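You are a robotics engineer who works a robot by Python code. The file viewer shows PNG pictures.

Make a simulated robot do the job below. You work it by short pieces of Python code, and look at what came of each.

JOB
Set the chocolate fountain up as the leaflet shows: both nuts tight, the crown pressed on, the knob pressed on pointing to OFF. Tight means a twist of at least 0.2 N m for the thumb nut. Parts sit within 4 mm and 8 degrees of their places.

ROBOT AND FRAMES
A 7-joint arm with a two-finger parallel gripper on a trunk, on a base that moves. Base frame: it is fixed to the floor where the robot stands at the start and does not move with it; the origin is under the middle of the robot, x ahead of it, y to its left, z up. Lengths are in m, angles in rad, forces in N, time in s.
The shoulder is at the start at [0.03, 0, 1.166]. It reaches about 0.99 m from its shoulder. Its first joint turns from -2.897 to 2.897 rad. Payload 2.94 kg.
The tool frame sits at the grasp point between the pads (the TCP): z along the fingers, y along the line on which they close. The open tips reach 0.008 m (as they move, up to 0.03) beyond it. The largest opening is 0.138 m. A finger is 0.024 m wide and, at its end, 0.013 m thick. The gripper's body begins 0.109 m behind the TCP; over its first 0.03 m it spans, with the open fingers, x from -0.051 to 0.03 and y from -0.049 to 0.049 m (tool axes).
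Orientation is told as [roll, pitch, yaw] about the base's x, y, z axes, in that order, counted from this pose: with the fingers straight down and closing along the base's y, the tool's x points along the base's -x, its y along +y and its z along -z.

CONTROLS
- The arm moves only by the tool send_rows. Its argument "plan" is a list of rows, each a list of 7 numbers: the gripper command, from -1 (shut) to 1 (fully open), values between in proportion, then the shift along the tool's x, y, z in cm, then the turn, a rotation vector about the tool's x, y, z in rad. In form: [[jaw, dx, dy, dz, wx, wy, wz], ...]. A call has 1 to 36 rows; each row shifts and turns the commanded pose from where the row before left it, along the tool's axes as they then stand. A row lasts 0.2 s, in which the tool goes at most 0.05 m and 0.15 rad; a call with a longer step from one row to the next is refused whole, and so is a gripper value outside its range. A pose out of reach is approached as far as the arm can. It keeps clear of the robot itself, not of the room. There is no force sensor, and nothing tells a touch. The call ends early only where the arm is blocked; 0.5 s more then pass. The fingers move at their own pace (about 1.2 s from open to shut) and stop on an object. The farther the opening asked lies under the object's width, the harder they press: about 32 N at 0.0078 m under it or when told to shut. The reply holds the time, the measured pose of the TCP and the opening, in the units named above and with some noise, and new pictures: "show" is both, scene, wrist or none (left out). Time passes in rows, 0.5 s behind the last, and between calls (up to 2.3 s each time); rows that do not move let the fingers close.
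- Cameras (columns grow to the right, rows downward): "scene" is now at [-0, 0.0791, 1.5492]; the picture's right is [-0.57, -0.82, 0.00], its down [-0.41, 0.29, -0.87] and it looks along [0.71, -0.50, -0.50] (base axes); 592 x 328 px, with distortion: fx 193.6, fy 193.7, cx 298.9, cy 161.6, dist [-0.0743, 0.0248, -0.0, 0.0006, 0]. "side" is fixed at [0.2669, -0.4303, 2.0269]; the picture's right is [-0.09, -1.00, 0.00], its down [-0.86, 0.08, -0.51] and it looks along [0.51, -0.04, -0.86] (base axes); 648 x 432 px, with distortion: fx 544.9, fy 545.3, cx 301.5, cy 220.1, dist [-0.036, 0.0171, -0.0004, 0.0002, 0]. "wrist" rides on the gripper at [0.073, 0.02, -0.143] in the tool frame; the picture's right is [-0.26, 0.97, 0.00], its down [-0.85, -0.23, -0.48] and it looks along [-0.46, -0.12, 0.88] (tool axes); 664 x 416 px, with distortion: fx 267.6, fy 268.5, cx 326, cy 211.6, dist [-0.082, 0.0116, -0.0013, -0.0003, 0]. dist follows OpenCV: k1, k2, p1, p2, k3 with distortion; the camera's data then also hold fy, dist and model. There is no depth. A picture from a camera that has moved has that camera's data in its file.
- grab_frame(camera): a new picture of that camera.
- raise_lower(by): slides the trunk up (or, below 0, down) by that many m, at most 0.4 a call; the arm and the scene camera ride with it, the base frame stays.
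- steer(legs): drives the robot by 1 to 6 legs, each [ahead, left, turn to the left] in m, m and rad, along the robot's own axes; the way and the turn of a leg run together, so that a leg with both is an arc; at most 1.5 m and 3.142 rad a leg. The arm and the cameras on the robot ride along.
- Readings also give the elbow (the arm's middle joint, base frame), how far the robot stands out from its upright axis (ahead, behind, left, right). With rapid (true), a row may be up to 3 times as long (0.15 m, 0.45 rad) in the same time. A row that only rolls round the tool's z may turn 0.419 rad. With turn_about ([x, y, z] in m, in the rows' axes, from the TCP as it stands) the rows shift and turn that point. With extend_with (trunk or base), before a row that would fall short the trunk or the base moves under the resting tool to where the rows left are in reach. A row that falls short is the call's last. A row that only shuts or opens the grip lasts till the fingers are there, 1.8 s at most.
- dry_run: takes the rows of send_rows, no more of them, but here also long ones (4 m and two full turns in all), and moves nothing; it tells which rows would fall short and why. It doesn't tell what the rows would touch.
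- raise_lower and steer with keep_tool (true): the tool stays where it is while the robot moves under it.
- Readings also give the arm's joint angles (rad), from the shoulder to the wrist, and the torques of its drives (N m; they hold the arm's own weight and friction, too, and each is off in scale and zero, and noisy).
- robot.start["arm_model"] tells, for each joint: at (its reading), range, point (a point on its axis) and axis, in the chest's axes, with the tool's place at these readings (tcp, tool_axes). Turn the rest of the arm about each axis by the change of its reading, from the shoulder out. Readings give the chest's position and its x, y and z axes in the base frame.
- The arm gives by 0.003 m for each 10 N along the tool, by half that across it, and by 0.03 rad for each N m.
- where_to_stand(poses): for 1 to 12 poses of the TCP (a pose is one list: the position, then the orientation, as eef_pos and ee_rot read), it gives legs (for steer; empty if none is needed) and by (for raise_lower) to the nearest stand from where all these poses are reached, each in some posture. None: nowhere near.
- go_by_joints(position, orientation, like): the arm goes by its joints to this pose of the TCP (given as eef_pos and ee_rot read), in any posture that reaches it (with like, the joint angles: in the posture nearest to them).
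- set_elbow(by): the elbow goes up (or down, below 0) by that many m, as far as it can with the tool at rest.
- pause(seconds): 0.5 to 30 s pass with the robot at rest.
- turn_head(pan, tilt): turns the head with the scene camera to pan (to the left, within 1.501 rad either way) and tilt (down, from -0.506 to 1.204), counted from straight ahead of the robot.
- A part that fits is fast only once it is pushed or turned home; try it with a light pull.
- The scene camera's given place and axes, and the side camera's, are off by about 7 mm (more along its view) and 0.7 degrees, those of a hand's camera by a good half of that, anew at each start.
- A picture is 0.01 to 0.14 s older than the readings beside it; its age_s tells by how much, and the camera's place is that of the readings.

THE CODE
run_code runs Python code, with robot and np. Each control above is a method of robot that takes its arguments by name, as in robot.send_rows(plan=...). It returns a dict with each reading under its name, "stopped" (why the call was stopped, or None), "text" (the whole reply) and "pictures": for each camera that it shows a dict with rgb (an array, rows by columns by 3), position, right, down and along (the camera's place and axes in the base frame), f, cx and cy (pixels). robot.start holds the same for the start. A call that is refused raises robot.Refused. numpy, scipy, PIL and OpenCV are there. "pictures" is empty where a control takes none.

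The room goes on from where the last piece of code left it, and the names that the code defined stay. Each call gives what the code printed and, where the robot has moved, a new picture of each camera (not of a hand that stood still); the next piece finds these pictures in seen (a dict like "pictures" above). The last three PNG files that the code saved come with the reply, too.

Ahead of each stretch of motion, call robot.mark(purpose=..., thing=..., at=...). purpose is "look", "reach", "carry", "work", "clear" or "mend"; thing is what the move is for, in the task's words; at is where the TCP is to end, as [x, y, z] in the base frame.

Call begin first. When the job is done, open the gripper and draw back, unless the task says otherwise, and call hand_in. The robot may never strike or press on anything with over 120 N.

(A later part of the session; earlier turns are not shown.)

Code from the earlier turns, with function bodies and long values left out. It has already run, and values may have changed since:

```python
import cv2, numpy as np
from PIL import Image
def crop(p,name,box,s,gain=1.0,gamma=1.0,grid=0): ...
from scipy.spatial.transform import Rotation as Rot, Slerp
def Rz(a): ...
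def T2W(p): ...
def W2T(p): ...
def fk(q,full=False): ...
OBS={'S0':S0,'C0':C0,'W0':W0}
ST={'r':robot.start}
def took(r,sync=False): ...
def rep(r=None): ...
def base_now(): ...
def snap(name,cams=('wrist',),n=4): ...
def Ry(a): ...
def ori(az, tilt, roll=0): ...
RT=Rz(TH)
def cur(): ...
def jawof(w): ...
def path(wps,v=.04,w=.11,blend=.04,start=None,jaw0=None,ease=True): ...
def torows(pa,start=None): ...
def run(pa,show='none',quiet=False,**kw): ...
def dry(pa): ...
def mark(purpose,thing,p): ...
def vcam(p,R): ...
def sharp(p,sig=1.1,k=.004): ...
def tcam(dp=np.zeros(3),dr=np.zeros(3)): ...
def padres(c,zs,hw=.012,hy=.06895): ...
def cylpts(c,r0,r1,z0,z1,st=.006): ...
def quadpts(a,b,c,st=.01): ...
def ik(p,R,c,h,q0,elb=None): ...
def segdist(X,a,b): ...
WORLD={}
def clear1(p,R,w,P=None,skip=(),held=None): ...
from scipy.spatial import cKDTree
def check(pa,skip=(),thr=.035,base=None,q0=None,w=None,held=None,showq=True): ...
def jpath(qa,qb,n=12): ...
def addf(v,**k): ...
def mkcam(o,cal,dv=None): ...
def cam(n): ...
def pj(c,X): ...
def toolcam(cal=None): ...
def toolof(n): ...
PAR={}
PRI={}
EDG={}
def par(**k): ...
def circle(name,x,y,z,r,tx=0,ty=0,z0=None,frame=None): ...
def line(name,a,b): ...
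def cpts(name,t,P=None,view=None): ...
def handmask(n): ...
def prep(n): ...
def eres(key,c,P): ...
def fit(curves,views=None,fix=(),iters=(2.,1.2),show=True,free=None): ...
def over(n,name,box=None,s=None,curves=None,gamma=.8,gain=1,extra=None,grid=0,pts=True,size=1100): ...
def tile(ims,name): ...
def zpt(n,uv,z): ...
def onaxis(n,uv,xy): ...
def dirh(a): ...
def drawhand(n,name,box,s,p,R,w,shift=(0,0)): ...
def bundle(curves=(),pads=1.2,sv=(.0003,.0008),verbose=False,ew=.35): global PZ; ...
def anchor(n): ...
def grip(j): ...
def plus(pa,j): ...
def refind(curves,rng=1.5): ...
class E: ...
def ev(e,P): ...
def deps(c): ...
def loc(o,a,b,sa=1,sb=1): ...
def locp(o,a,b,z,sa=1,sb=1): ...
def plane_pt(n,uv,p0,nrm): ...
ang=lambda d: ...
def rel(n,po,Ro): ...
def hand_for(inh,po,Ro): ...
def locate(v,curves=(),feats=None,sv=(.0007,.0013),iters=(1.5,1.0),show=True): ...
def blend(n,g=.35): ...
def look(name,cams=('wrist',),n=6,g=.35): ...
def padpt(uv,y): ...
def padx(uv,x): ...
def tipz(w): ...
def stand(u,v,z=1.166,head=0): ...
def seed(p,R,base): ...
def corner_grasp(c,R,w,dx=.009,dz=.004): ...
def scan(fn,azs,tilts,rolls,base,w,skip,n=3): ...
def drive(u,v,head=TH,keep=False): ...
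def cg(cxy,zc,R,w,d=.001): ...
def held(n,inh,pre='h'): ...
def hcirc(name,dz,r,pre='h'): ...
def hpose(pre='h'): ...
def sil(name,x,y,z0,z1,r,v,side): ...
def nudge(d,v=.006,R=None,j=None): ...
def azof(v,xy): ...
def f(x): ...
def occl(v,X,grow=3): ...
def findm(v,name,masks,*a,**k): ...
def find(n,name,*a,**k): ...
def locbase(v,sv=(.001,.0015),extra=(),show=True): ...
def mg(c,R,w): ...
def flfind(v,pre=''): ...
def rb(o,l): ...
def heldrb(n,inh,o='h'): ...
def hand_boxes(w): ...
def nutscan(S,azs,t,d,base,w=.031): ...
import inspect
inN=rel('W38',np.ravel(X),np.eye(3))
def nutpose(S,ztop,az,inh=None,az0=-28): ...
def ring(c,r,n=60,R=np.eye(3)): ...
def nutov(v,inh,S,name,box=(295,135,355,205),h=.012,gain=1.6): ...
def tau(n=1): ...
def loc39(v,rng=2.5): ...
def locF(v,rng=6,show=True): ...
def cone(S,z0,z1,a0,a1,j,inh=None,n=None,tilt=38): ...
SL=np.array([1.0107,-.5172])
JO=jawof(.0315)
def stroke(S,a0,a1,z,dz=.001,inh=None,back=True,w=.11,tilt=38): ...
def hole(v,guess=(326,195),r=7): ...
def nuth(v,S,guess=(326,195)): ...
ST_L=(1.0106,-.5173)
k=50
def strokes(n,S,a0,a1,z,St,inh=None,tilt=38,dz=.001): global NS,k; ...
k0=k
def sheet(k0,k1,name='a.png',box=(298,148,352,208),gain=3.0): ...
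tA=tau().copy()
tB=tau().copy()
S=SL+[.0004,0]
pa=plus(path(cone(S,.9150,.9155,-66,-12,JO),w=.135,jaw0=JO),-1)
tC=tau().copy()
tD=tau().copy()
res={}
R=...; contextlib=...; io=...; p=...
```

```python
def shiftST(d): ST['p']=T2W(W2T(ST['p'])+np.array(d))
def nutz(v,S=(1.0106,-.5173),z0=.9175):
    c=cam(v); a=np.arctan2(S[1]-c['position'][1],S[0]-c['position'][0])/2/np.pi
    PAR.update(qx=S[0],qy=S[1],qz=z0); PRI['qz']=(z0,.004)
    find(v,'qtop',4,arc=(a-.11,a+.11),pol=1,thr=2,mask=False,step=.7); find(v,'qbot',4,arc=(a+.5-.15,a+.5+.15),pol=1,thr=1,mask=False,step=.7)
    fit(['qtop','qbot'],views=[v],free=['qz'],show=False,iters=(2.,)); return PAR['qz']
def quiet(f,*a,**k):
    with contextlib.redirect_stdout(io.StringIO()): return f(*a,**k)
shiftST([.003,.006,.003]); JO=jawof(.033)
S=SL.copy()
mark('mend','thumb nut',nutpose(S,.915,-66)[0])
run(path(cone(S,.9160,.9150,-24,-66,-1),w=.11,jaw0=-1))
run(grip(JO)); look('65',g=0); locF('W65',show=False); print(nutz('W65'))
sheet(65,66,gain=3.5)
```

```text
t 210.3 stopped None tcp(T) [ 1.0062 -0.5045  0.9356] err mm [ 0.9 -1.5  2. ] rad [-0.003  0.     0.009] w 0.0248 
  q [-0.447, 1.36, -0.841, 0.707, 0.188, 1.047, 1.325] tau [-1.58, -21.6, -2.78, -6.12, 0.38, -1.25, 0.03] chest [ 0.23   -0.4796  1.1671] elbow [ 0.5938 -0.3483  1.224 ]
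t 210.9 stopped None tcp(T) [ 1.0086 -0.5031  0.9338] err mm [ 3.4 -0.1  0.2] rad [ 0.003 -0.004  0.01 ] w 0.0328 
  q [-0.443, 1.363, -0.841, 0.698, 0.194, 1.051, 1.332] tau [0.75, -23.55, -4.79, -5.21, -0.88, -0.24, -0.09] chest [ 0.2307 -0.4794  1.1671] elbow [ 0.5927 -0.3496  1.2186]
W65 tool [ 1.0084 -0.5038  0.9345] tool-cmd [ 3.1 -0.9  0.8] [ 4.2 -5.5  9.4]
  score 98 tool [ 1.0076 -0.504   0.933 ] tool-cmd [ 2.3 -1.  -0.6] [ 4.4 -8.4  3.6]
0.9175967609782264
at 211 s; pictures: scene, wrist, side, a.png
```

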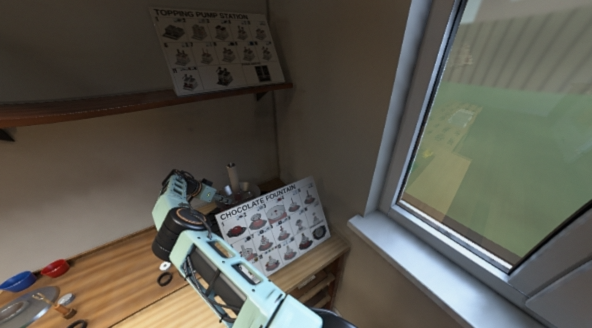

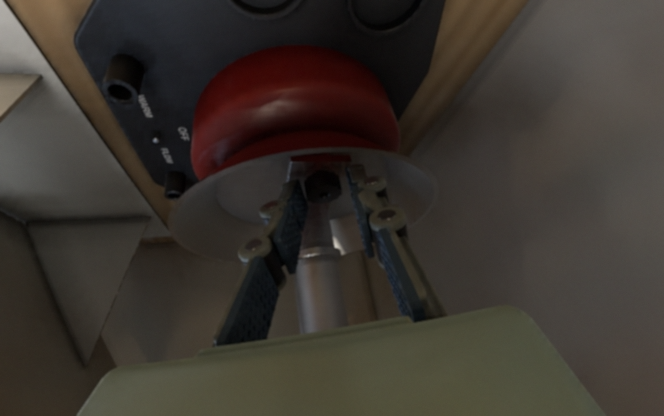

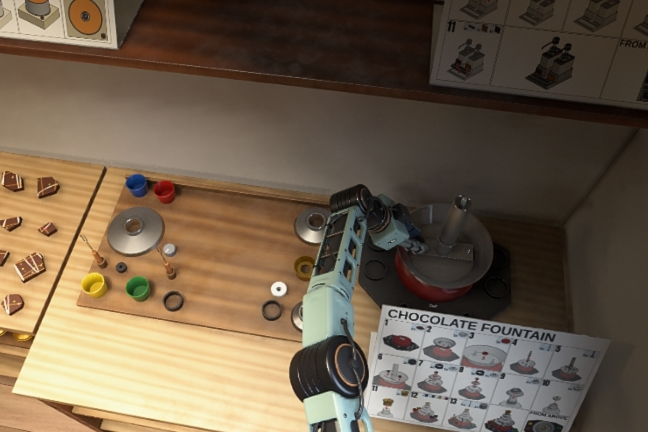

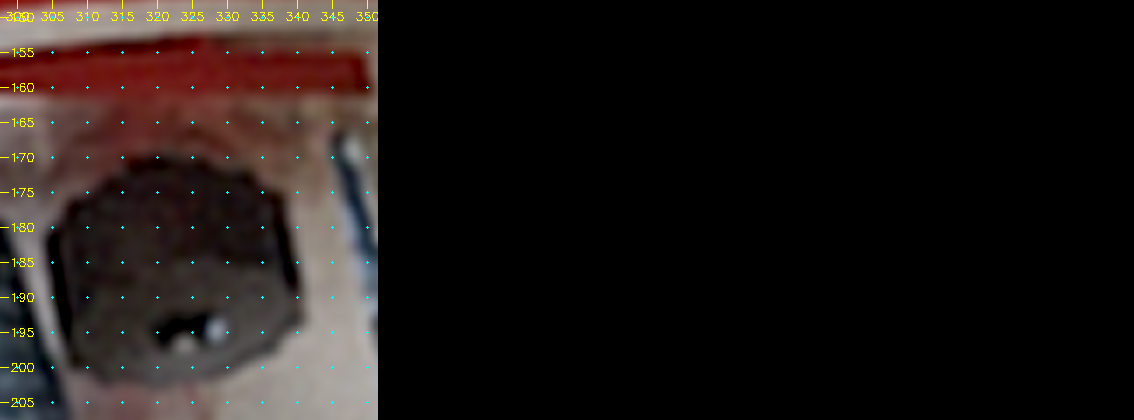

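```python
REF=np.array([.0010,-.0013,-.0005]); FF=np.array([.00025,.0004,.0002]); k=66; NS=17
def recentre(v,ref,g=.6):
    p,R=toolof(v); d=p-W2T(OBS[v]['cmd'][0])-ref
    dr=Rot.from_matrix(R@(RT.T@OBS[v]['cmd'][1]).T).as_rotvec()
    shiftST(np.clip(g*d,-.002,.002)); ST['R']=RT@Rot.from_rotvec(.25*dr).as_matrix()@RT.T@ST['R']; return d
recentre('W65',REF,1.)
def strokes(n,S,a0,a1,z,St,inh=None,tilt=38,dz=.0005,ref=REF,ff=FF,lim=.17):
    global k,NS
    inh=inh or inN
    for i in range(n):
        shiftST(ff); p,R=cur(); ac=np.degrees(np.arctan2(R[1,2],R[0,2]))
        pa=plus(path(cone(S,z-dz,z,ac,a0,JO,inh,tilt=tilt),w=.135,jaw0=JO),-1)
        pa+=path(cone(S,z,z-dz,a0,a1,-1,inh,tilt=tilt),w=.125,start=pa[-1][:2],jaw0=-1)
        r=run(pa,quiet=True); NS+=1; t1=tau().copy(); w=r['width']
        if r['stopped'] or t1[6]>lim:
            print(NS,'tau',t1.round(2),'w',w,r['stopped']); snap(str(k),('wrist',),6); k+=1; return True
        run(grip(JO),quiet=True); snap(str(k),('wrist',),6); v='W%d'%k; k+=1; quiet(locF,v,show=False); d=recentre(v,ref)
        print(NS,v,'tau',t1.round(2),'w %.4f'%w,'free tau1,7',tau()[[0,6]].round(2),'drift',(d*1e3).round(1),'nut %.4f'%nutz(v,St,z+.001))
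mark('work','thumb nut',nutpose(SL,.915,-67)[0])
k0=k; strokes(6,SL,-9,-67,.9153,ST_L); sheet(k0,k); print(ST['r']['joint angles'])
```

```text
18 W66 tau [  1.17 -24.07  -5.05  -5.41  -1.07  -0.12  -0.08] w 0.0259 free tau1,7 [ 0.1  -0.09] drift [ 0.1  0.2 -0.3] nut 0.9176
19 W67 tau [  1.21 -23.01  -4.77  -4.    -0.86  -0.45  -0.07] w 0.0253 free tau1,7 [ 0.16 -0.13] drift [-0.3 -0.7 -1.9] nut 0.9179
20 W68 tau [  2.07 -24.2   -5.71  -4.76  -1.4   -0.36   0.  ] w 0.0254 free tau1,7 [ 0.34 -0.13] drift [-0.3  0.2 -0.9] nut 0.9176
21 W69 tau [  1.48 -23.1   -4.79  -4.42  -0.85  -0.69  -0.12] w 0.0255 free tau1,7 [ 0.17 -0.13] drift [ 0.   0.1 -0.9] nut 0.9174
22 W70 tau [  1.   -23.14  -4.9   -3.85  -0.89  -0.42  -0.12] w 0.0248 free tau1,7 [ 0.09 -0.14] drift [-0.4 -0.5 -0.9] nut 0.9173
23 W71 tau [  0.9  -22.84  -4.77  -3.75  -0.83  -0.46  -0.09] w 0.0260 free tau1,7 [ 0.16 -0.13] drift [ 0.5  0.  -0.2] nut 0.9165
[-0.464, 1.417, -1.0, 0.665, 0.372, 1.098, 1.29]
at 247 s; pictures: scene, wrist, side, a.png
```

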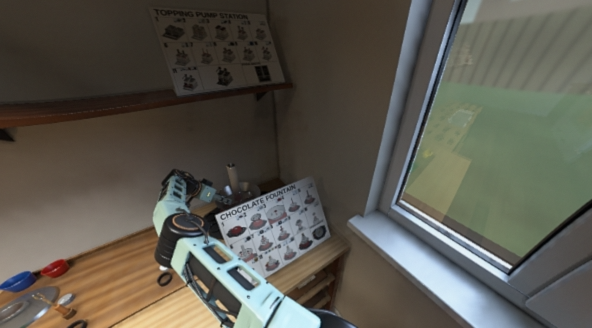

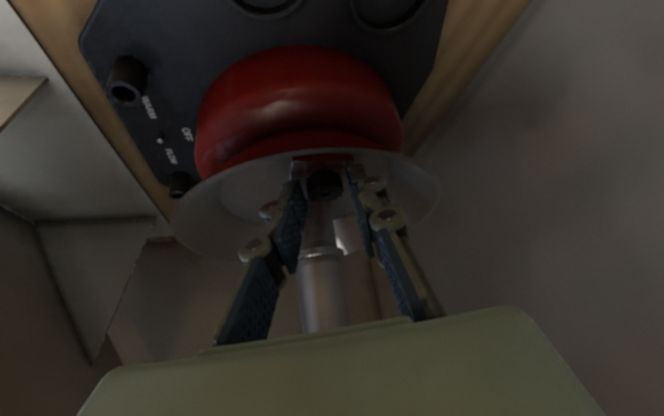

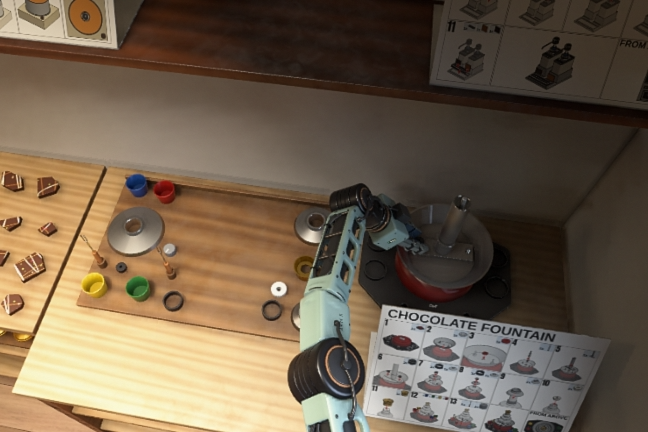

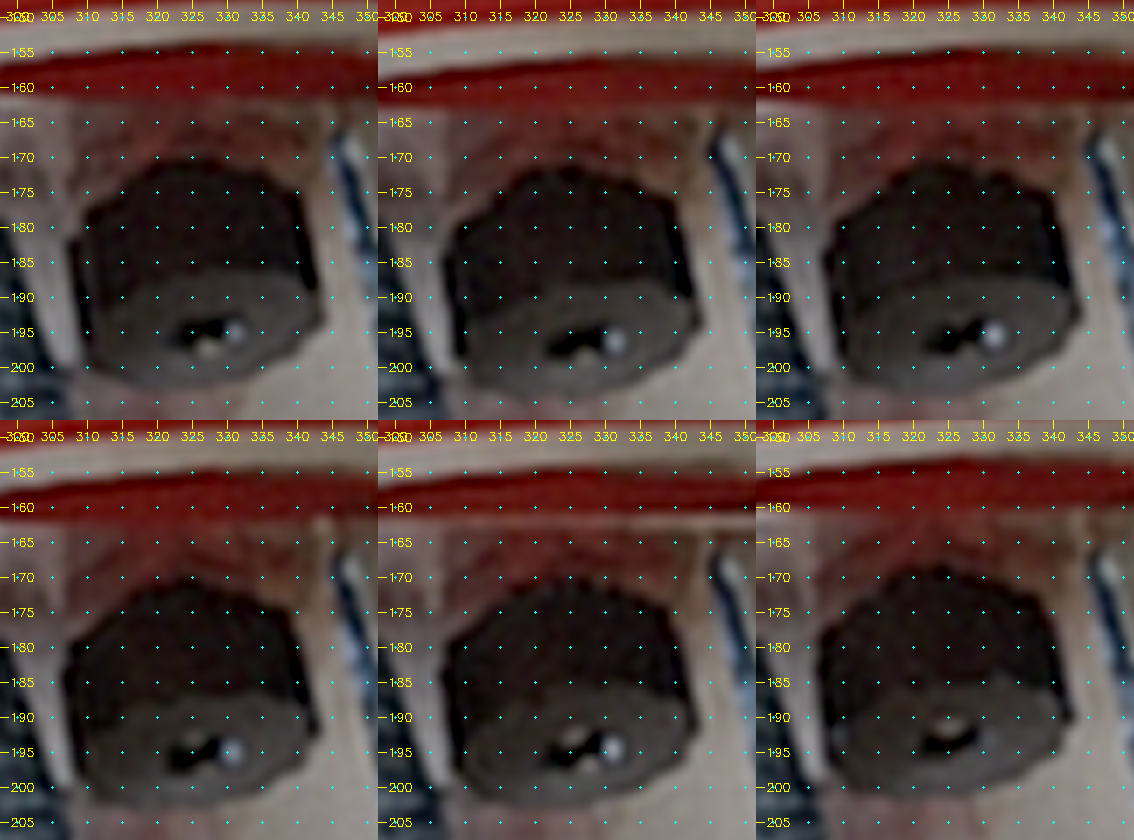

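```python
k0=k; strokes(9,SL,-9,-67,.9150,ST_L); sheet(max(k0,k-6),k); print(ST['r']['joint angles'],W2T(np.array(ST['r']['elbow'])))
```

```text
24 W72 tau [  1.23 -22.52  -5.17  -4.32  -0.95  -0.45  -0.08] w 0.0253 free tau1,7 [ 0.02 -0.11] drift [ 0.7 -0.3 -0.6] nut 0.9165
25 W73 tau [  1.26 -22.59  -4.94  -3.56  -0.5   -0.65   0.  ] w 0.0257 free tau1,7 [-0.06 -0.13] drift [-0.5  1.2 -0.6] nut 0.9167
26 W74 tau [  0.71 -22.22  -5.37  -3.66  -0.74  -0.66  -0.07] w 0.0258 free tau1,7 [ 0.14 -0.12] drift [-0.1 -0.  -1.1] nut 0.9165
27 W75 tau [  0.84 -23.11  -5.55  -3.13  -0.87  -0.69  -0.1 ] w 0.0252 free tau1,7 [ 0.07 -0.13] drift [-0.1 -0.9 -1.3] nut 0.9164
28 W76 tau [  1.66 -24.05  -6.36  -3.2   -1.22  -0.66  -0.11] w 0.0261 free tau1,7 [ 0.04 -0.08] drift [-0.8  0.5  1.2] nut 0.9161
29 W77 tau [  1.22 -23.14  -5.72  -2.36  -0.94  -0.67  -0.11] w 0.0251 free tau1,7 [ 0.05 -0.13] drift [-0.  -0.9 -2.3] nut 0.9165
30 W78 tau [  1.43 -22.89  -5.22  -1.99  -0.59  -0.42   0.02] w 0.0255 free tau1,7 [ 0.1 -0.1] drift [ 0.2  0.2 -0.9] nut 0.9159
31 W79 tau [  1.35 -22.78  -5.6   -1.44  -1.03  -0.44  -0.14] w 0.0257 free tau1,7 [ 1.02 -0.02] drift [-1.2 -0.8 -1.3] nut 0.9159
32 W80 tau [  1.54 -22.34  -4.94  -2.07  -0.62  -0.3    0.07] w 0.0252 free tau1,7 [ 0.1  -0.15] drift [ 0.2  0.2 -0.8] nut 0.9151
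[-0.506, 1.506, -1.292, 0.668, 0.702, 1.145, 1.192] [ 0.5915 -0.334   1.1821]
at 301 s; pictures: scene, wrist, side, a.png
```

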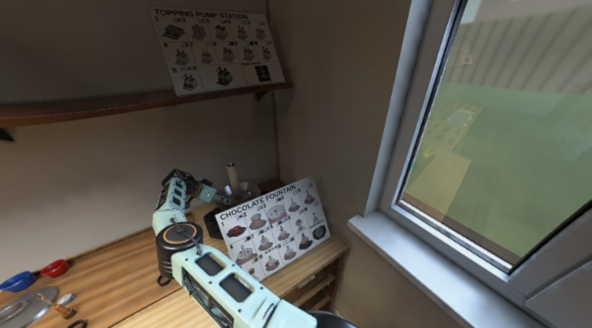

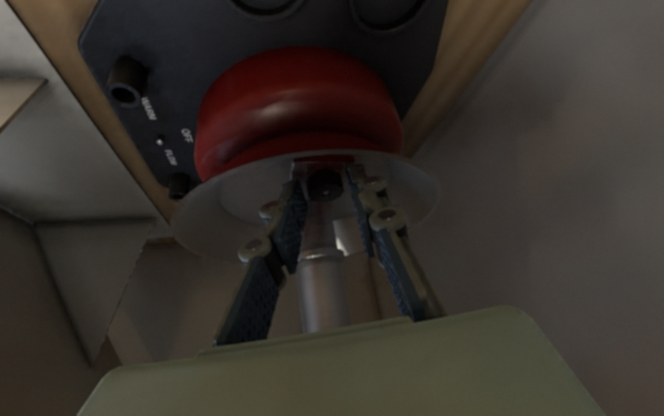

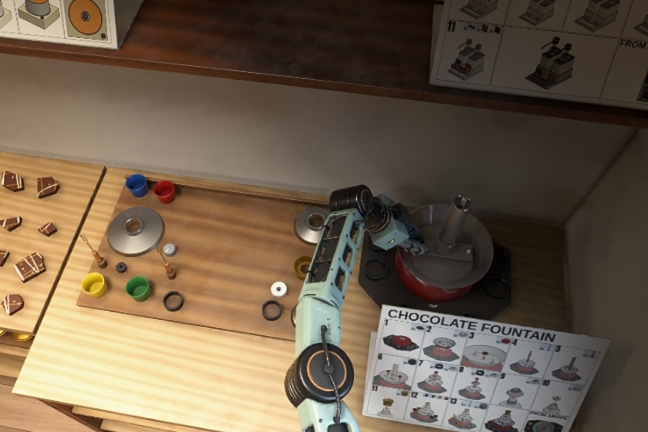

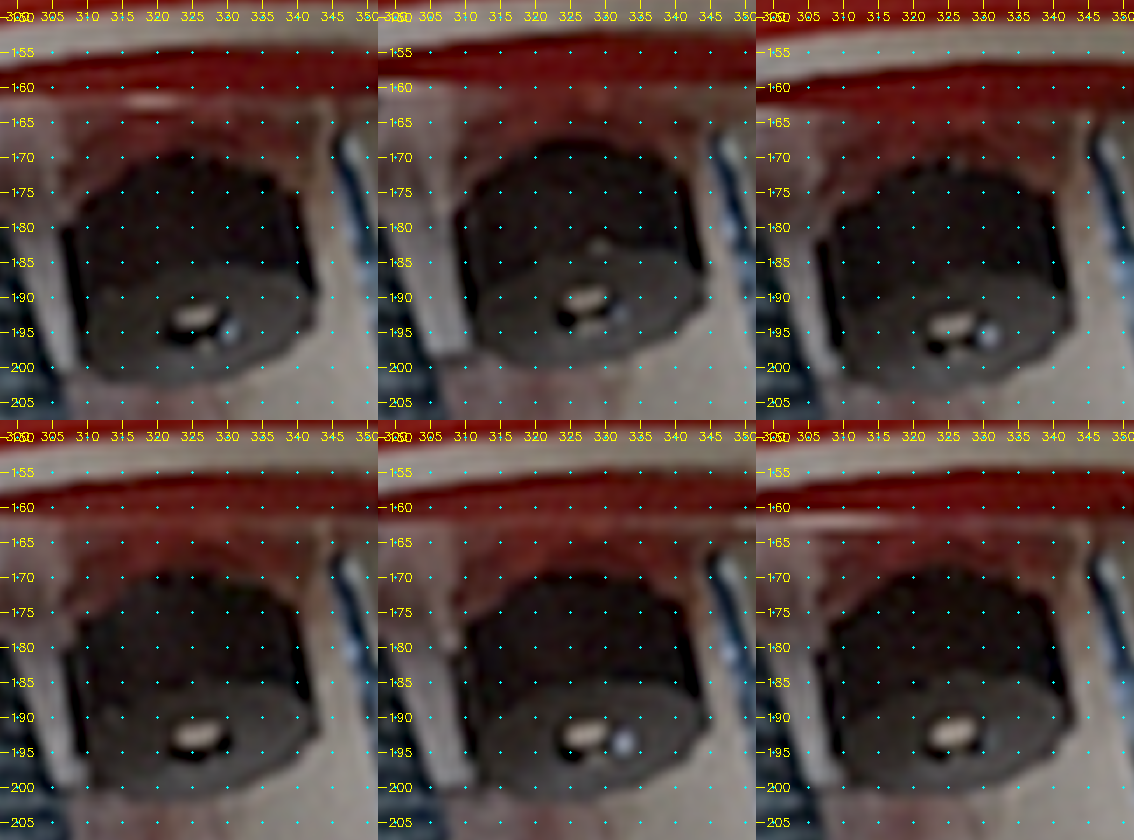

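```python
FF=np.array([.0002,.0003,-.0002])
k0=k; strokes(7,SL,-9,-67,.9148,ST_L,ff=FF,lim=.13); sheet(max(k0,k-6),k); print(ST['r']['joint angles'],W2T(np.array(ST['r']['elbow'])))
```

```text
33 W81 tau [  1.13 -21.55  -5.19  -1.37  -0.66   0.45   0.08] w 0.0260 free tau1,7 [ 0.9  -0.07] drift [-0.  -0.2 -0.9] nut 0.9148
34 tau [  2.28 -22.52  -6.43  -0.35  -0.98  -0.55   0.29] w 0.0248 None
[-0.51, 1.524, -1.349, 0.667, 0.766, 1.161, 1.169] [ 0.5912 -0.3357  1.1806]
at 313 s; pictures: scene, wrist, side, a.png
```

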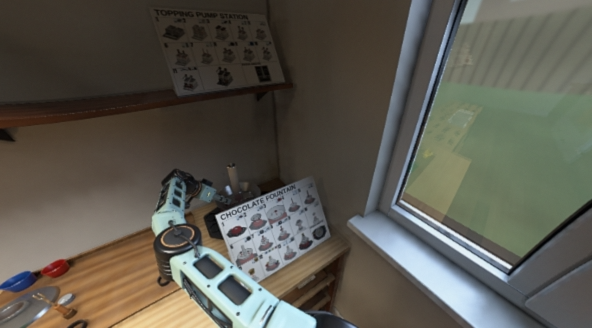

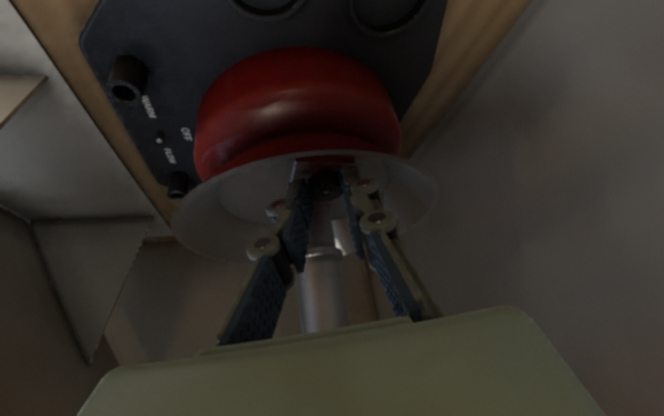

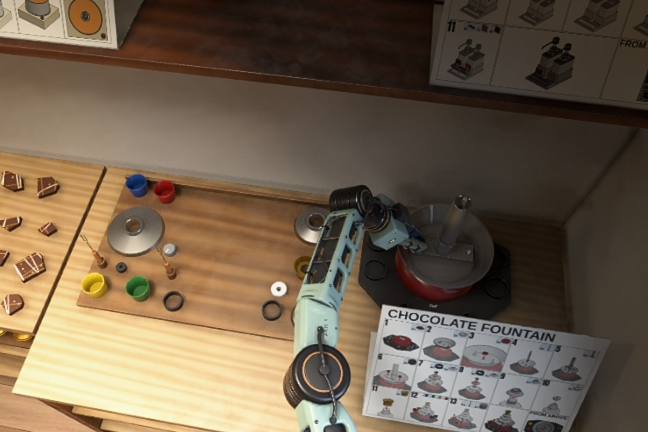

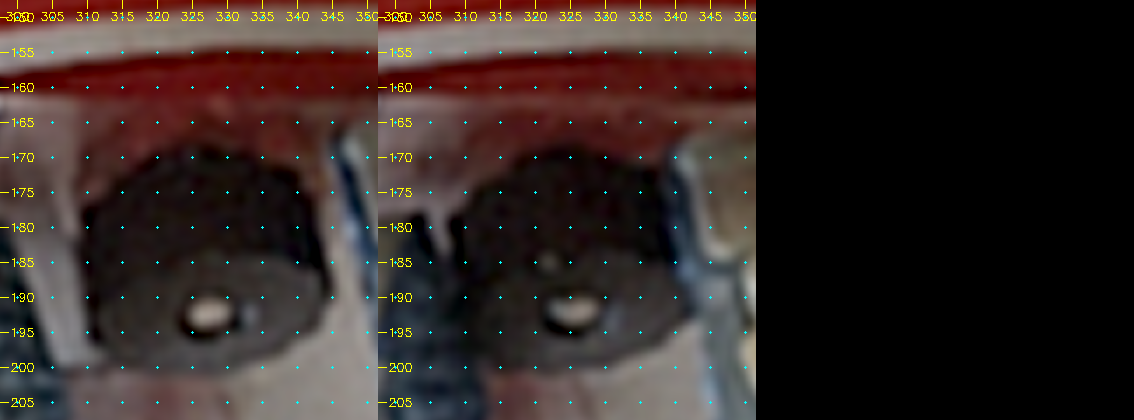

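```python
g=robot.grab_frame(camera='wrist'); print([x for x in g if x!='pictures'])
T=[]
for i in range(4):
    took(robot.pause(seconds=.5)); T.append(tau())
print(np.array(T).round(2)); print(np.mean(T,0).round(3))
quiet(locF,'W82',show=False); print(nutz('W82',ST_L,.915))
```

```text
['stopped', 'text', 'taken']
[[  2.84 -22.23  -6.22  -0.52  -1.1   -0.2    0.29]
 [  2.76 -21.88  -6.16   0.29  -1.14  -0.46   0.13]
 [  3.45 -21.99  -6.21  -0.32  -1.25  -0.11   0.16]
 [  3.58 -21.89  -5.93  -0.37  -1.25   0.31   0.16]]
[  3.158 -21.998  -6.13   -0.23   -1.185  -0.115   0.185]
0.9152588948493916
at 315 s; pictures: scene, wrist, side
```

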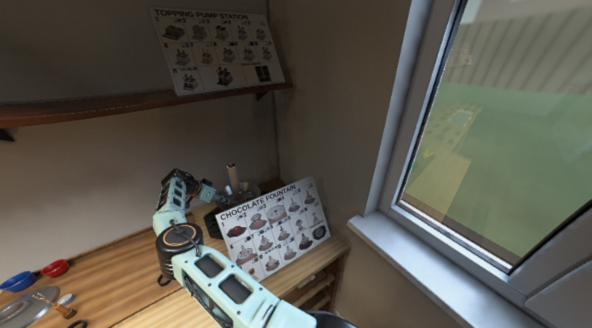

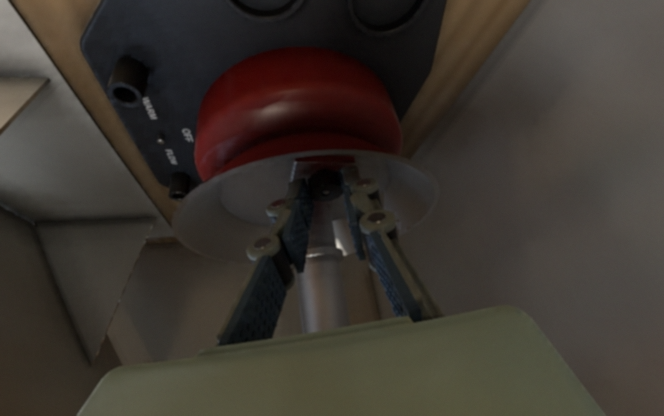

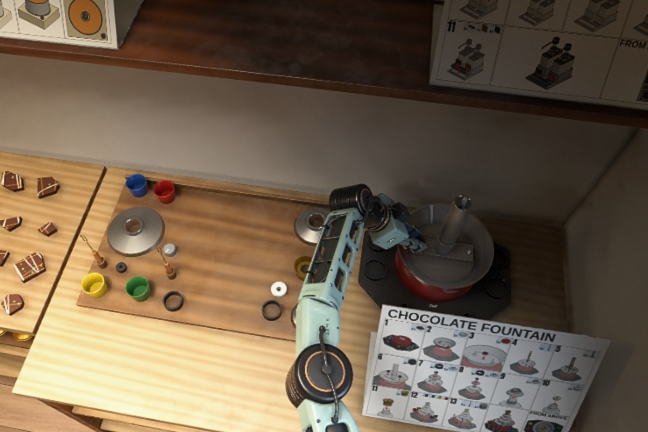

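```python
run(grip(JO),quiet=True); print('free',tau().round(2))
pa=plus(path(cone(SL,.9148,.9150,-67,-38,JO),w=.135,jaw0=JO),-1)
pa+=path(cone(SL,.9150,.9148,-38,-66,-1),w=.08,start=pa[-1][:2],jaw0=-1)
run(pa); T=[tau()]; snap('83',('wrist',),6)
took(robot.pause(seconds=.5)); T.append(tau()); print(np.array(T).round(2))
quiet(locF,'W83',show=False); print(nutz('W83',ST_L,.915)); sheet(82,84)
```

```text
free [  0.1  -23.67  -6.    -1.86  -0.91  -0.4   -0.04]
t 319.5 stopped None tcp(T) [ 1.0081 -0.5038  0.9347] err mm [ 2.8 -0.8  1.3] rad [0.007 0.007 0.015] w 0.0247 
  q [-0.52, 1.508, -1.328, 0.698, 0.754, 1.136, 1.141] tau [1.79, -23.15, -6.35, -0.38, -1.15, -0.13, 0.04] chest [ 0.2303 -0.4804  1.1648] elbow [ 0.5904 -0.3311  1.1795]
[[  1.79 -23.15  -6.35  -0.38  -1.15  -0.13   0.04]
 [  1.73 -22.6   -6.85  -0.17  -1.33  -0.11   0.1 ]]
0.9155320162754139
at 320 s; pictures: scene, wrist, side, a.png
```

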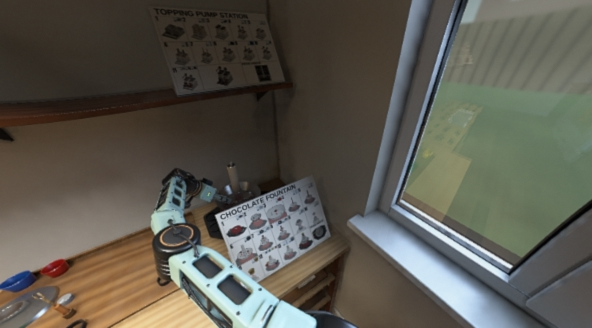

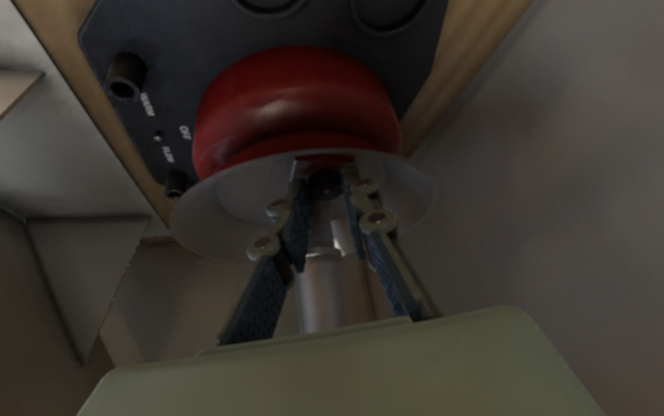

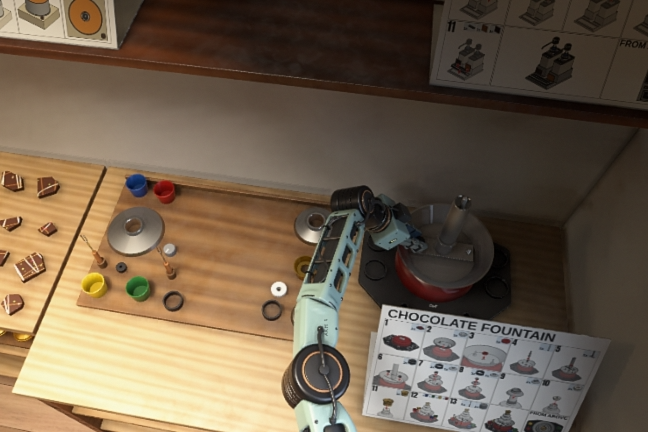

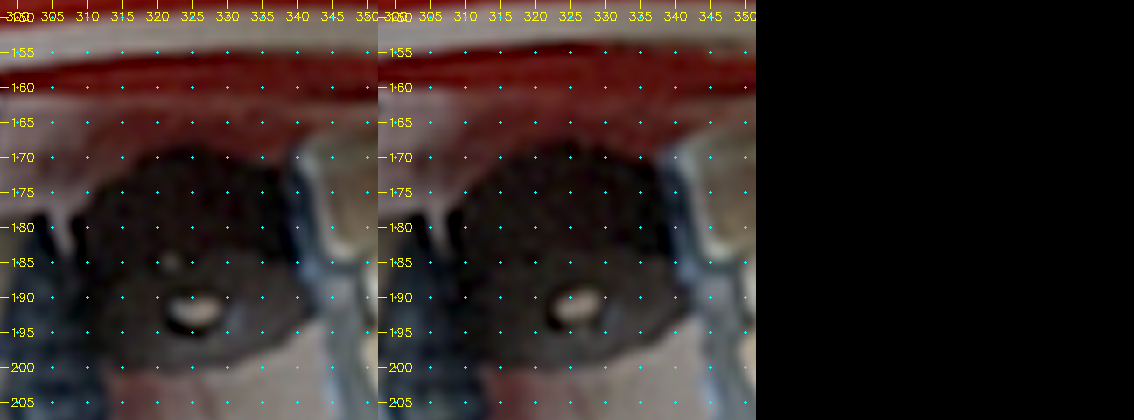

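```python
run(grip(JO),quiet=True); print('free',tau().round(2)); snap('84',('wrist',),6)
pa=plus(path(cone(SL,.9148,.9150,-66,-50,JO),w=.135,jaw0=JO),-1)
r=run(pa,quiet=True); print(-50,r['width'],tau().round(2)); snap('85',('wrist',),6); k=86
for a0,a1 in [(-50,-55),(-55,-61),(-61,-67)]:
    r=run(path(cone(SL,.9150,.9150,a0,a1,-1),w=.08,jaw0=-1),quiet=True); print(a1,r['width'],tau().round(2)); snap(str(k),('wrist',),6); k+=1
sheet(83,89,gain=3.5)
```

```text
free [  0.9  -23.13  -6.54  -2.08  -0.98  -0.34  -0.04]
-50 0.026 [  0.63 -21.6   -8.3   -2.81  -0.53  -0.85  -0.07]
-55 0.026 [  1.13 -21.63  -8.13  -2.27  -0.72  -0.65   0.08]
-61 0.0251 [  1.44 -22.35  -7.7   -1.68  -0.99  -0.52  -0.08]
-67 0.0247 [  1.81 -23.92  -7.21  -0.55  -1.39  -0.36   0.23]
at 326 s; pictures: scene, wrist, side, a.png
```

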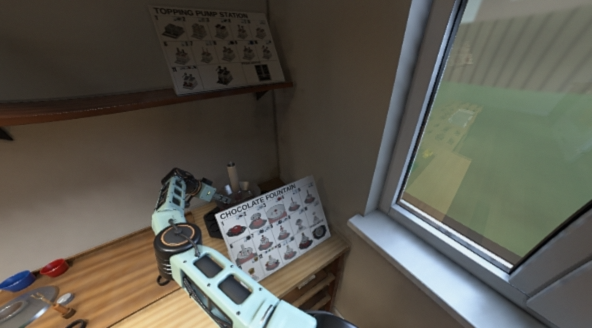

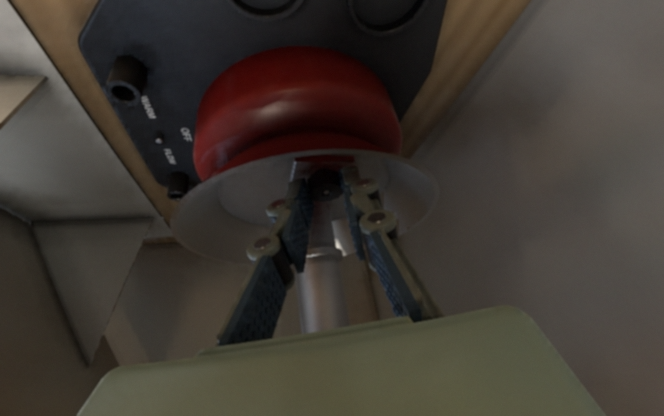

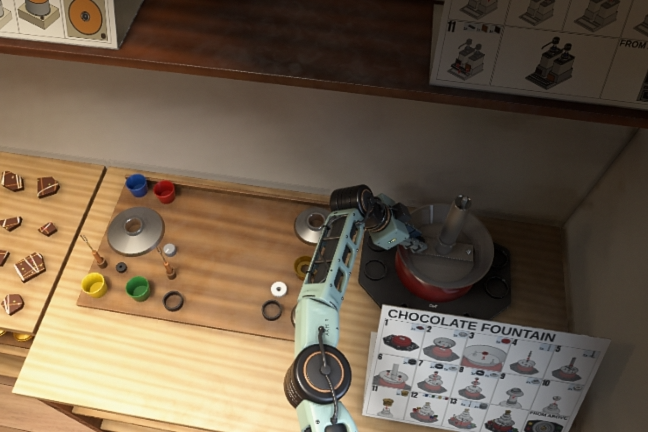

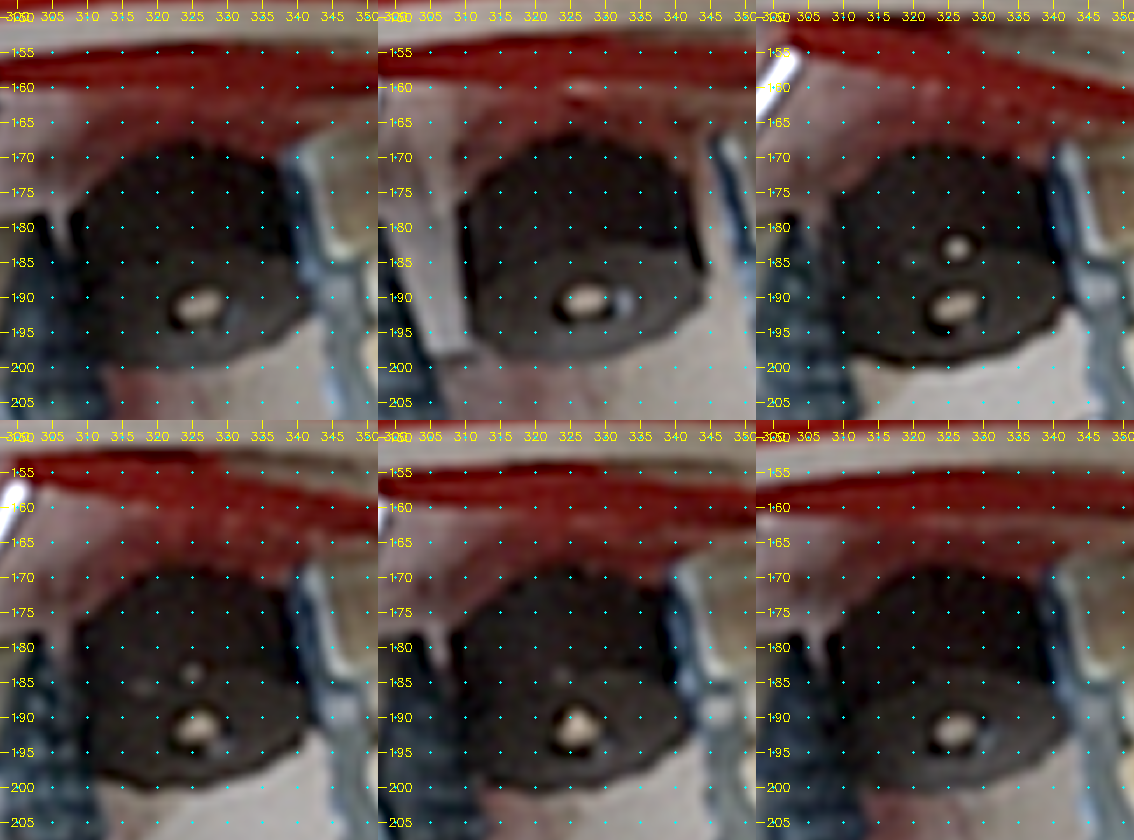

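```python
pa=path(cone(SL,.9150,.9150,-67,-70,-1),w=.08,jaw0=-1); print(dry(pa))
r=run(pa); print(r['width'],tau().round(2)); snap('89',('wrist',),6)
took(robot.pause(seconds=.5)); print(tau().round(2))
sheet(87,90,gain=3.5)
```

```text
every row is in reach
t 326.3 stopped None tcp(T) [ 1.0079 -0.5036  0.9335] err mm [ 1.6 -0.9 -0.1] rad [0.005 0.006 0.028] w 0.025 
  q [-0.459, 1.531, -1.353, 0.559, 0.747, 1.232, 1.239] tau [2.53, -23.69, -6.06, -0.01, -1.38, -0.11, 0.29] chest [ 0.2288 -0.48    1.1648] elbow [ 0.5972 -0.3518  1.1707]
0.025 [  2.53 -23.69  -6.06  -0.01  -1.38  -0.11   0.29]
[  2.67 -23.68  -5.97  -0.85  -1.27   0.11   0.36]
at 327 s; pictures: scene, wrist, side, a.png
```

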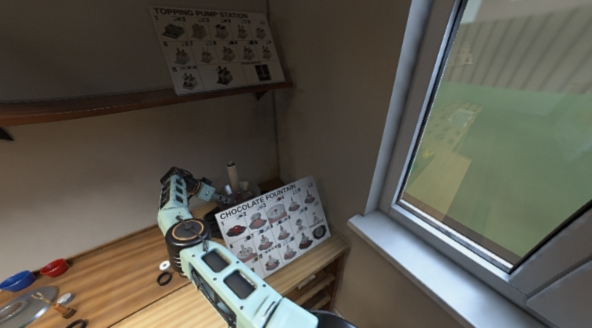

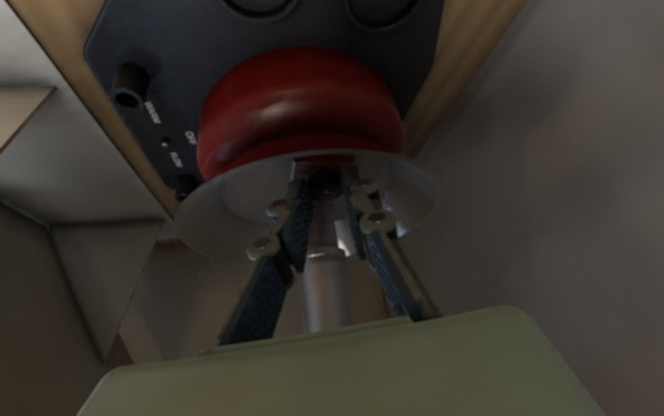

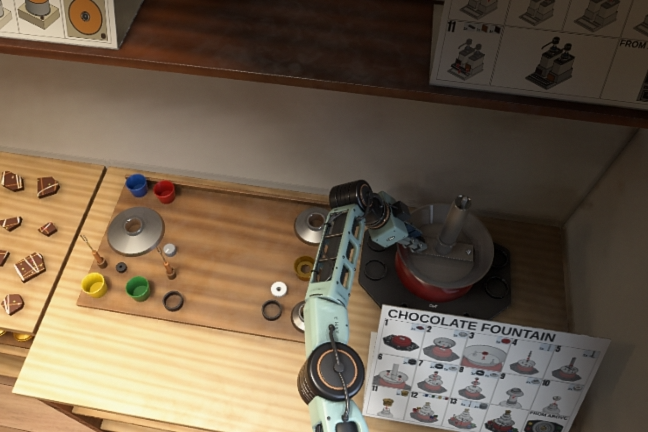

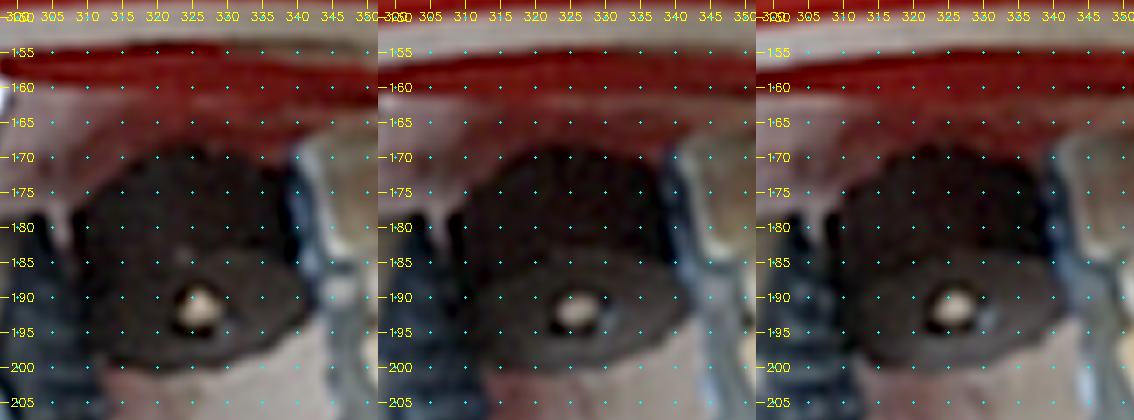

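```python
WORLD['nutL']=cylpts(np.array(ST_L),.013,.013,.899,.915)
N1=np.array([.8806,.1925])
for uv in [(.24,-.33)]:
    scan(lambda R:cg(N1,.8148,R,.024,.005),[15,25,30,35,42],[38],[0],stand(*uv),.034,('nut1','tray','table'),n=4)
for uv in [(.243,-.58)]:
    print(uv); nutscan((1.009,-.6334),[4,8,12,30,55,60,65,70],38,.005,stand(*uv),w=.033)
ims=[]
for v in ['W14','W15','W16','W21','W22','W27','W28','S0','S36']:
    c=cam(v); uv=np.ravel(pj(c,np.array([[N1[0],N1[1],.827]]))); print(v,uv.round())
    if 15<uv[0]<640 and 15<uv[1]<400:
        b=(int(uv[0])-15,int(uv[1])-15,int(uv[0])+15,int(uv[1])+15); ims.append(over(v,None,box=b,s=10,curves=[],extra=[ring(np.r_[N1,.8271],.0127,30)],gamma=.7,gain=1.3))
while len(ims)%4: ims.append(ims[0]*0)
Image.fromarray(np.vstack([np.hstack(ims[i:i+4]) for i in range(0,len(ims),4)])).save('b.png')
```

```text
roll 0 tilt 38 az 15 r0.654 0:yellow/k1 7:green/k1 10:forkL/tip 26:t1/tip [-1.1  1.3 -0.5  1.   0.1  0.4  0.7]
roll 0 tilt 38 az 25 r0.640 1:yellow/k1 10:forkL/tip 10:green/tip 22:t1/tip [-1.   1.2 -0.3  1.1  0.1  0.2  0.5]
roll 0 tilt 38 az 30 r0.635 3:yellow/k1 11:forkL/tip 11:green/tip 20:t1/tip [-0.9  1.2 -0.2  1.1  0.   0.2  0.3]
roll 0 tilt 38 az 35 r0.633 5:yellow/k1 13:forkL/tip 13:green/tip 19:t1/tip [-0.8  1.2 -0.1  1.2  0.   0.2  0.2]
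roll 0 tilt 38 az 42 r0.632 7:yellow/k1 15:forkL/tip 15:green/tip 17:t1/tip [-0.7  1.2  0.   1.2 -0.   0.2 -0. ]
(0.243, -0.58)
  az 4 r0.560 2.0:tube/k1 6.2:bowl/tip 36.6:base/tip [ 0.3  0.9  0.2  1.5 -0.   0.1 -0.2]
  az 8 r0.563 3.2:tube/k1 6.7:bowl/tip 36.7:base/tip [ 0.3  0.9  0.3  1.5 -0.   0.1 -0.3]
  az 12 r0.567 4.7:tube/k1 6.2:bowl/tip 36.7:base/tip [ 0.4  0.9  0.4  1.5 -0.   0.2 -0.5]
  az 30 r0.597 6.7:tube/tip 7.9:bowl/tip 36.0:base/tip [ 0.6  1.   0.6  1.3 -0.1  0.4 -0.9]
  az 55 r0.664 11.6:bowl/tip 15.4:tube/tip 34.1:base/tip [ 0.6  1.3  0.8  0.9 -0.1  0.9 -1.3]
  az 60 r0.679 12.3:bowl/tip 17.8:tube/tip 33.9:base/tip [ 0.6  1.3  0.8  0.8 -0.1  1.  -1.4]
  az 65 r0.695 13.3:bowl/k1 20.1:tube/tip 33.7:base/tip [ 0.5  1.4  0.8  0.7 -0.1  1.1 -1.5]
  az 70 r0.710 14.3:bowl/k1 21.8:tube/tip 33.7:base/tip [ 0.4  1.5  0.8  0.4 -0.1  1.3 -1.5]
W14 [301. -99.]
W15 [ 245. -348.]
W16 [ -173. -2724.]
W21 [731. -41.]
W22 [831. -89.]
W27 [539.  63.]
W28 [589.  55.]
S0 [120. 266.]
S36 [120. 266.]
at 327 s; pictures: b.png
```

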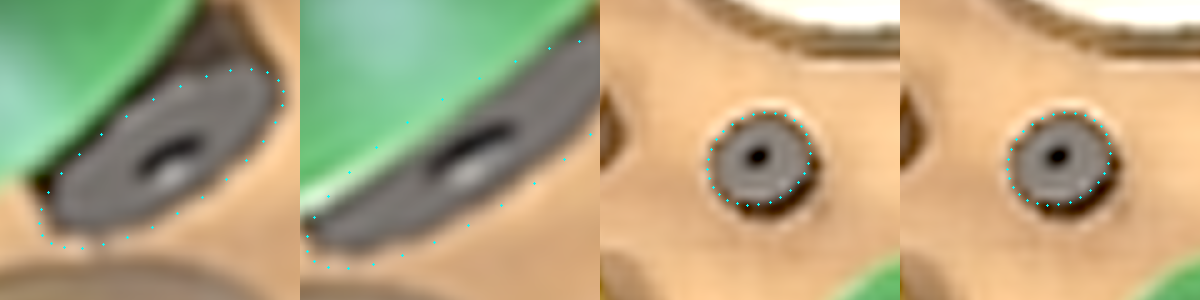

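```python
p,R=cur(); f=dirh(-70)
pr=[(p,R,JO)]+path([(p+[0,0,.025]-.004*f,R,JO,.015),(p+[0,0,.10]-.05*f,ori(-60,38,0),JO)],jaw0=JO)
q1=check(pr,skip=('nutL','studs','flange'),w=.033)
B=stand(.24,-.33); R1=ori(43,38,0); G1=cg(N1,.8148,R1,.024,.005)
pm=G1+[-.03,-.035,.20]
q2,e,P=seed(pm,R1,B); print(q2.round(2),e)
def jpath(qa,qb,base,n=20,j=0):
    c,h=base; out=[]
    for s in np.linspace(0,1,n):
        q=np.array(qa)*(1-s)+np.array(qb)*s; pp,RR,P,A=fk(q,True); out.append((W2T(Rz(h)@pp+c),RT.T@Rz(h)@RR,W2T(P@Rz(h).T+c)))
    return out
def jcheck(qa,qb,base,w,held=None,skip=()):
    worst={}; held=cKDTree(held) if held is not None else None
    for i,(p_,R_,P) in enumerate(jpath(qa,qb,base)):
        if i%3==0: print('  ',p_.round(3),'az %.0f tilt %.0f'%(np.degrees(np.arctan2(R_[1,2],R_[0,2])),np.degrees(np.arccos(-R_[2,2]))))
        for k_,v_ in clear1(p_,R_,w,P,skip,held).items():
            if k_ not in worst or v_[0]<worst[k_][0]: worst[k_]=(v_[0],v_[1],i)
    print({k_:(round(v_[0]*1e3),v_[1],v_[2]) for k_,v_ in sorted(worst.items(),key=lambda a:a[1][0])[:6]})
jcheck(q1,q2,B,.033)
pre1=G1+[0,0,.05]-.012*dirh(43)
pa=path([(pre1,R1,JO),(G1,R1,JO,.01)],start=(pm,R1),jaw0=JO); check(pa,base=B,q0=q2,skip=('nut1',))
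```

```text
rows 7 ik err 0.0002 reach 0.703 q [-0.68  1.35 -1.37  0.86  0.73  1.17  1.  ] {'bowl': (13, 'k1', 0), 'tube': (23, 'tip', 0)}
[-0.64  0.72  0.07  1.41  0.01  0.35 -0.08] 1.3089514556198424e-05
   [ 1.    -0.305  1.035] az -60 tilt 38
   [ 0.999 -0.287  1.009] az -53 tilt 33
   [ 0.993 -0.246  0.984] az -41 tilt 28
   [ 0.98  -0.181  0.968] az -25 tilt 25
   [ 0.958 -0.095  0.967] az -3 tilt 25
   [0.921 0.006 0.986] az 19 tilt 28
   [0.865 0.113 1.027] az 38 tilt 35
{'forkR': (10, 'tip', 16), 'crown': (93, 'tip', 9), 'forkL': (95, 'tip', 19), 'shelf': (110, 'wrist', 0), 'tray': (122, 'tip', 11), 't2': (122, 'tip', 6)}
rows 11 ik err 0.0001 reach 0.632 q [-0.67  1.17  0.05  1.16  0.    0.15 -0.08] {'tray': (4, 'tip', 10), 'yellow': (9, 'k1', 10), 'table': (14, 'tip', 10), 'forkL': (16, 'tip', 10), 'green': (16, 'tip', 10), 't1': (17, 'tip', 10)}
at 327 s; pictures: none, as the robot has not moved
```

```python
pr=[(p,R,JO)]+path([(p+[0,0,.025]-.004*f,R,JO,.015),(p+[0,0,.09]-.05*f,ori(-55,38,0),JO),((.90,-.22,1.06),ori(15,38,0),JO)],jaw0=JO)
q1=check(pr,skip=('nutL','studs','flange'),w=.033); print(ik(*pr[-1][:2],*base_now(),q1)[2][3])
st=(pr[-1][0]+[.01,.15,0],pr[-1][1])
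pa=path([(G1+[-.035,-.04,.19],R1,JO),(pre1,R1,JO),(G1,R1,JO,.01)],start=st,jaw0=JO); q=check(pa,base=B,q0=q1,skip=('nut1',)); print(ik(*pa[-1][:2],*B,q)[2][3])
pj_=(np.array([.88,-.22,1.08]),ori(15,38,0)); qj=seed(*pj_,base_now())[0]; print(qj.round(2))
pr0=[(p,R,JO)]+path([(p+[0,0,.025]-.004*f,R,JO,.015),(p+[0,0,.11]-.05*f,ori(-60,38,0),JO)],jaw0=JO)
q0_=check(pr0,skip=('nutL','studs','flange'),w=.033); jcheck(q0_,qj,base_now(),.033)
```

```text
rows 18 ik err 0.0002 reach 0.703 q [-0.95  0.69 -0.75  1.63  0.87  0.41 -0.5 ] {'bowl': (13, 'k1', 0), 'tube': (23, 'tip', 0)}
[ 0.4229 -0.2927  1.427 ]
rows 17 ik err 0.0001 reach 0.632 q [-0.84  1.19 -0.27  1.16  1.01  0.24 -0.85] {'tray': (4, 'tip', 16), 'yellow': (9, 'k1', 16), 'table': (14, 'tip', 16), 'forkL': (16, 'tip', 16), 'green': (16, 'tip', 16), 't1': (17, 'tip', 16)}
[ 0.5073 -0.0776  1.2697]
[-0.6   0.5  -0.21  1.68 -0.05  0.31  0.23]
rows 7 ik err 0.0002 reach 0.703 q [-0.67  1.33 -1.37  0.85  0.72  1.18  1.  ] {'bowl': (13, 'k1', 0), 'tube': (23, 'tip', 0)}
   [ 0.989 -0.456  1.044] az -60 tilt 38
   [ 0.986 -0.474  1.046] az -54 tilt 35
   [ 0.978 -0.471  1.04 ] az -47 tilt 32
   [ 0.966 -0.445  1.033] az -37 tilt 31
   [ 0.951 -0.396  1.033] az -23 tilt 30
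   [ 0.929 -0.329  1.043] az -6 tilt 32
   [ 0.895 -0.248  1.069] az 10 tilt 36
{'tube': (51, 'tip', 4), 'bowl': (83, 'tip', 9), 'auger': (88, 'k1', 4), 'leaflet': (92, 'body', 12), 'shelf': (101, 'wrist', 2), 'nutL': (101, 'tip', 6)}
at 327 s; pictures: none, as the robot has not moved
```

```python
mark('clear','thumb nut',pr[-1][0]); run(pr)
pre1=G1+[0,0,.055]-.012*dirh(43)
mark('reach','thumb nut',pre1)
drive(.24,-.33)
pa=path([(G1+[-.035,-.04,.19],R1,JO),(pre1+[0,0,.02],R1,JO),(pre1,R1,JO,.02)],jaw0=JO); check(pa)
```

```text
t 331.2 stopped None tcp(T) [ 0.9009 -0.2215  1.0624] err mm [ 0.9 -1.5  2.4] rad [0.01  0.004 0.004] w 0.0332 
  q [-0.935, 0.681, -0.74, 1.632, 0.894, 0.414, -0.524] tau [0.46, -16.51, -4.15, -7.78, 0.18, -0.85, -0.03] chest [ 0.2304 -0.4805  1.1667] elbow [ 0.4244 -0.2957  1.4301]
t 333.3 stopped None tcp(T) [ 0.9102 -0.0726  1.0621] err mm [ 1.  -1.4  2. ] rad [0.01  0.004 0.004] w 0.0332 
  q [-0.937, 0.681, -0.74, 1.632, 0.892, 0.414, -0.524] tau [0.78, -17.29, -3.77, -7.7, 0.35, -1.02, -0.09] chest [ 0.2396 -0.3317  1.1668] elbow [ 0.4334 -0.1474  1.4301]
  head -0.001482348450671439 [0.705, 0.283, 0.296, 0.283]
rows 12 ik err 0.0001 reach 0.614 q [-0.89  1.06 -0.33  1.26  1.    0.29 -0.83] {'yellow': (22, 'tip', 11), 'forkL': (32, 'tip', 10)}
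at 333 s; pictures: scene, wrist, side
```

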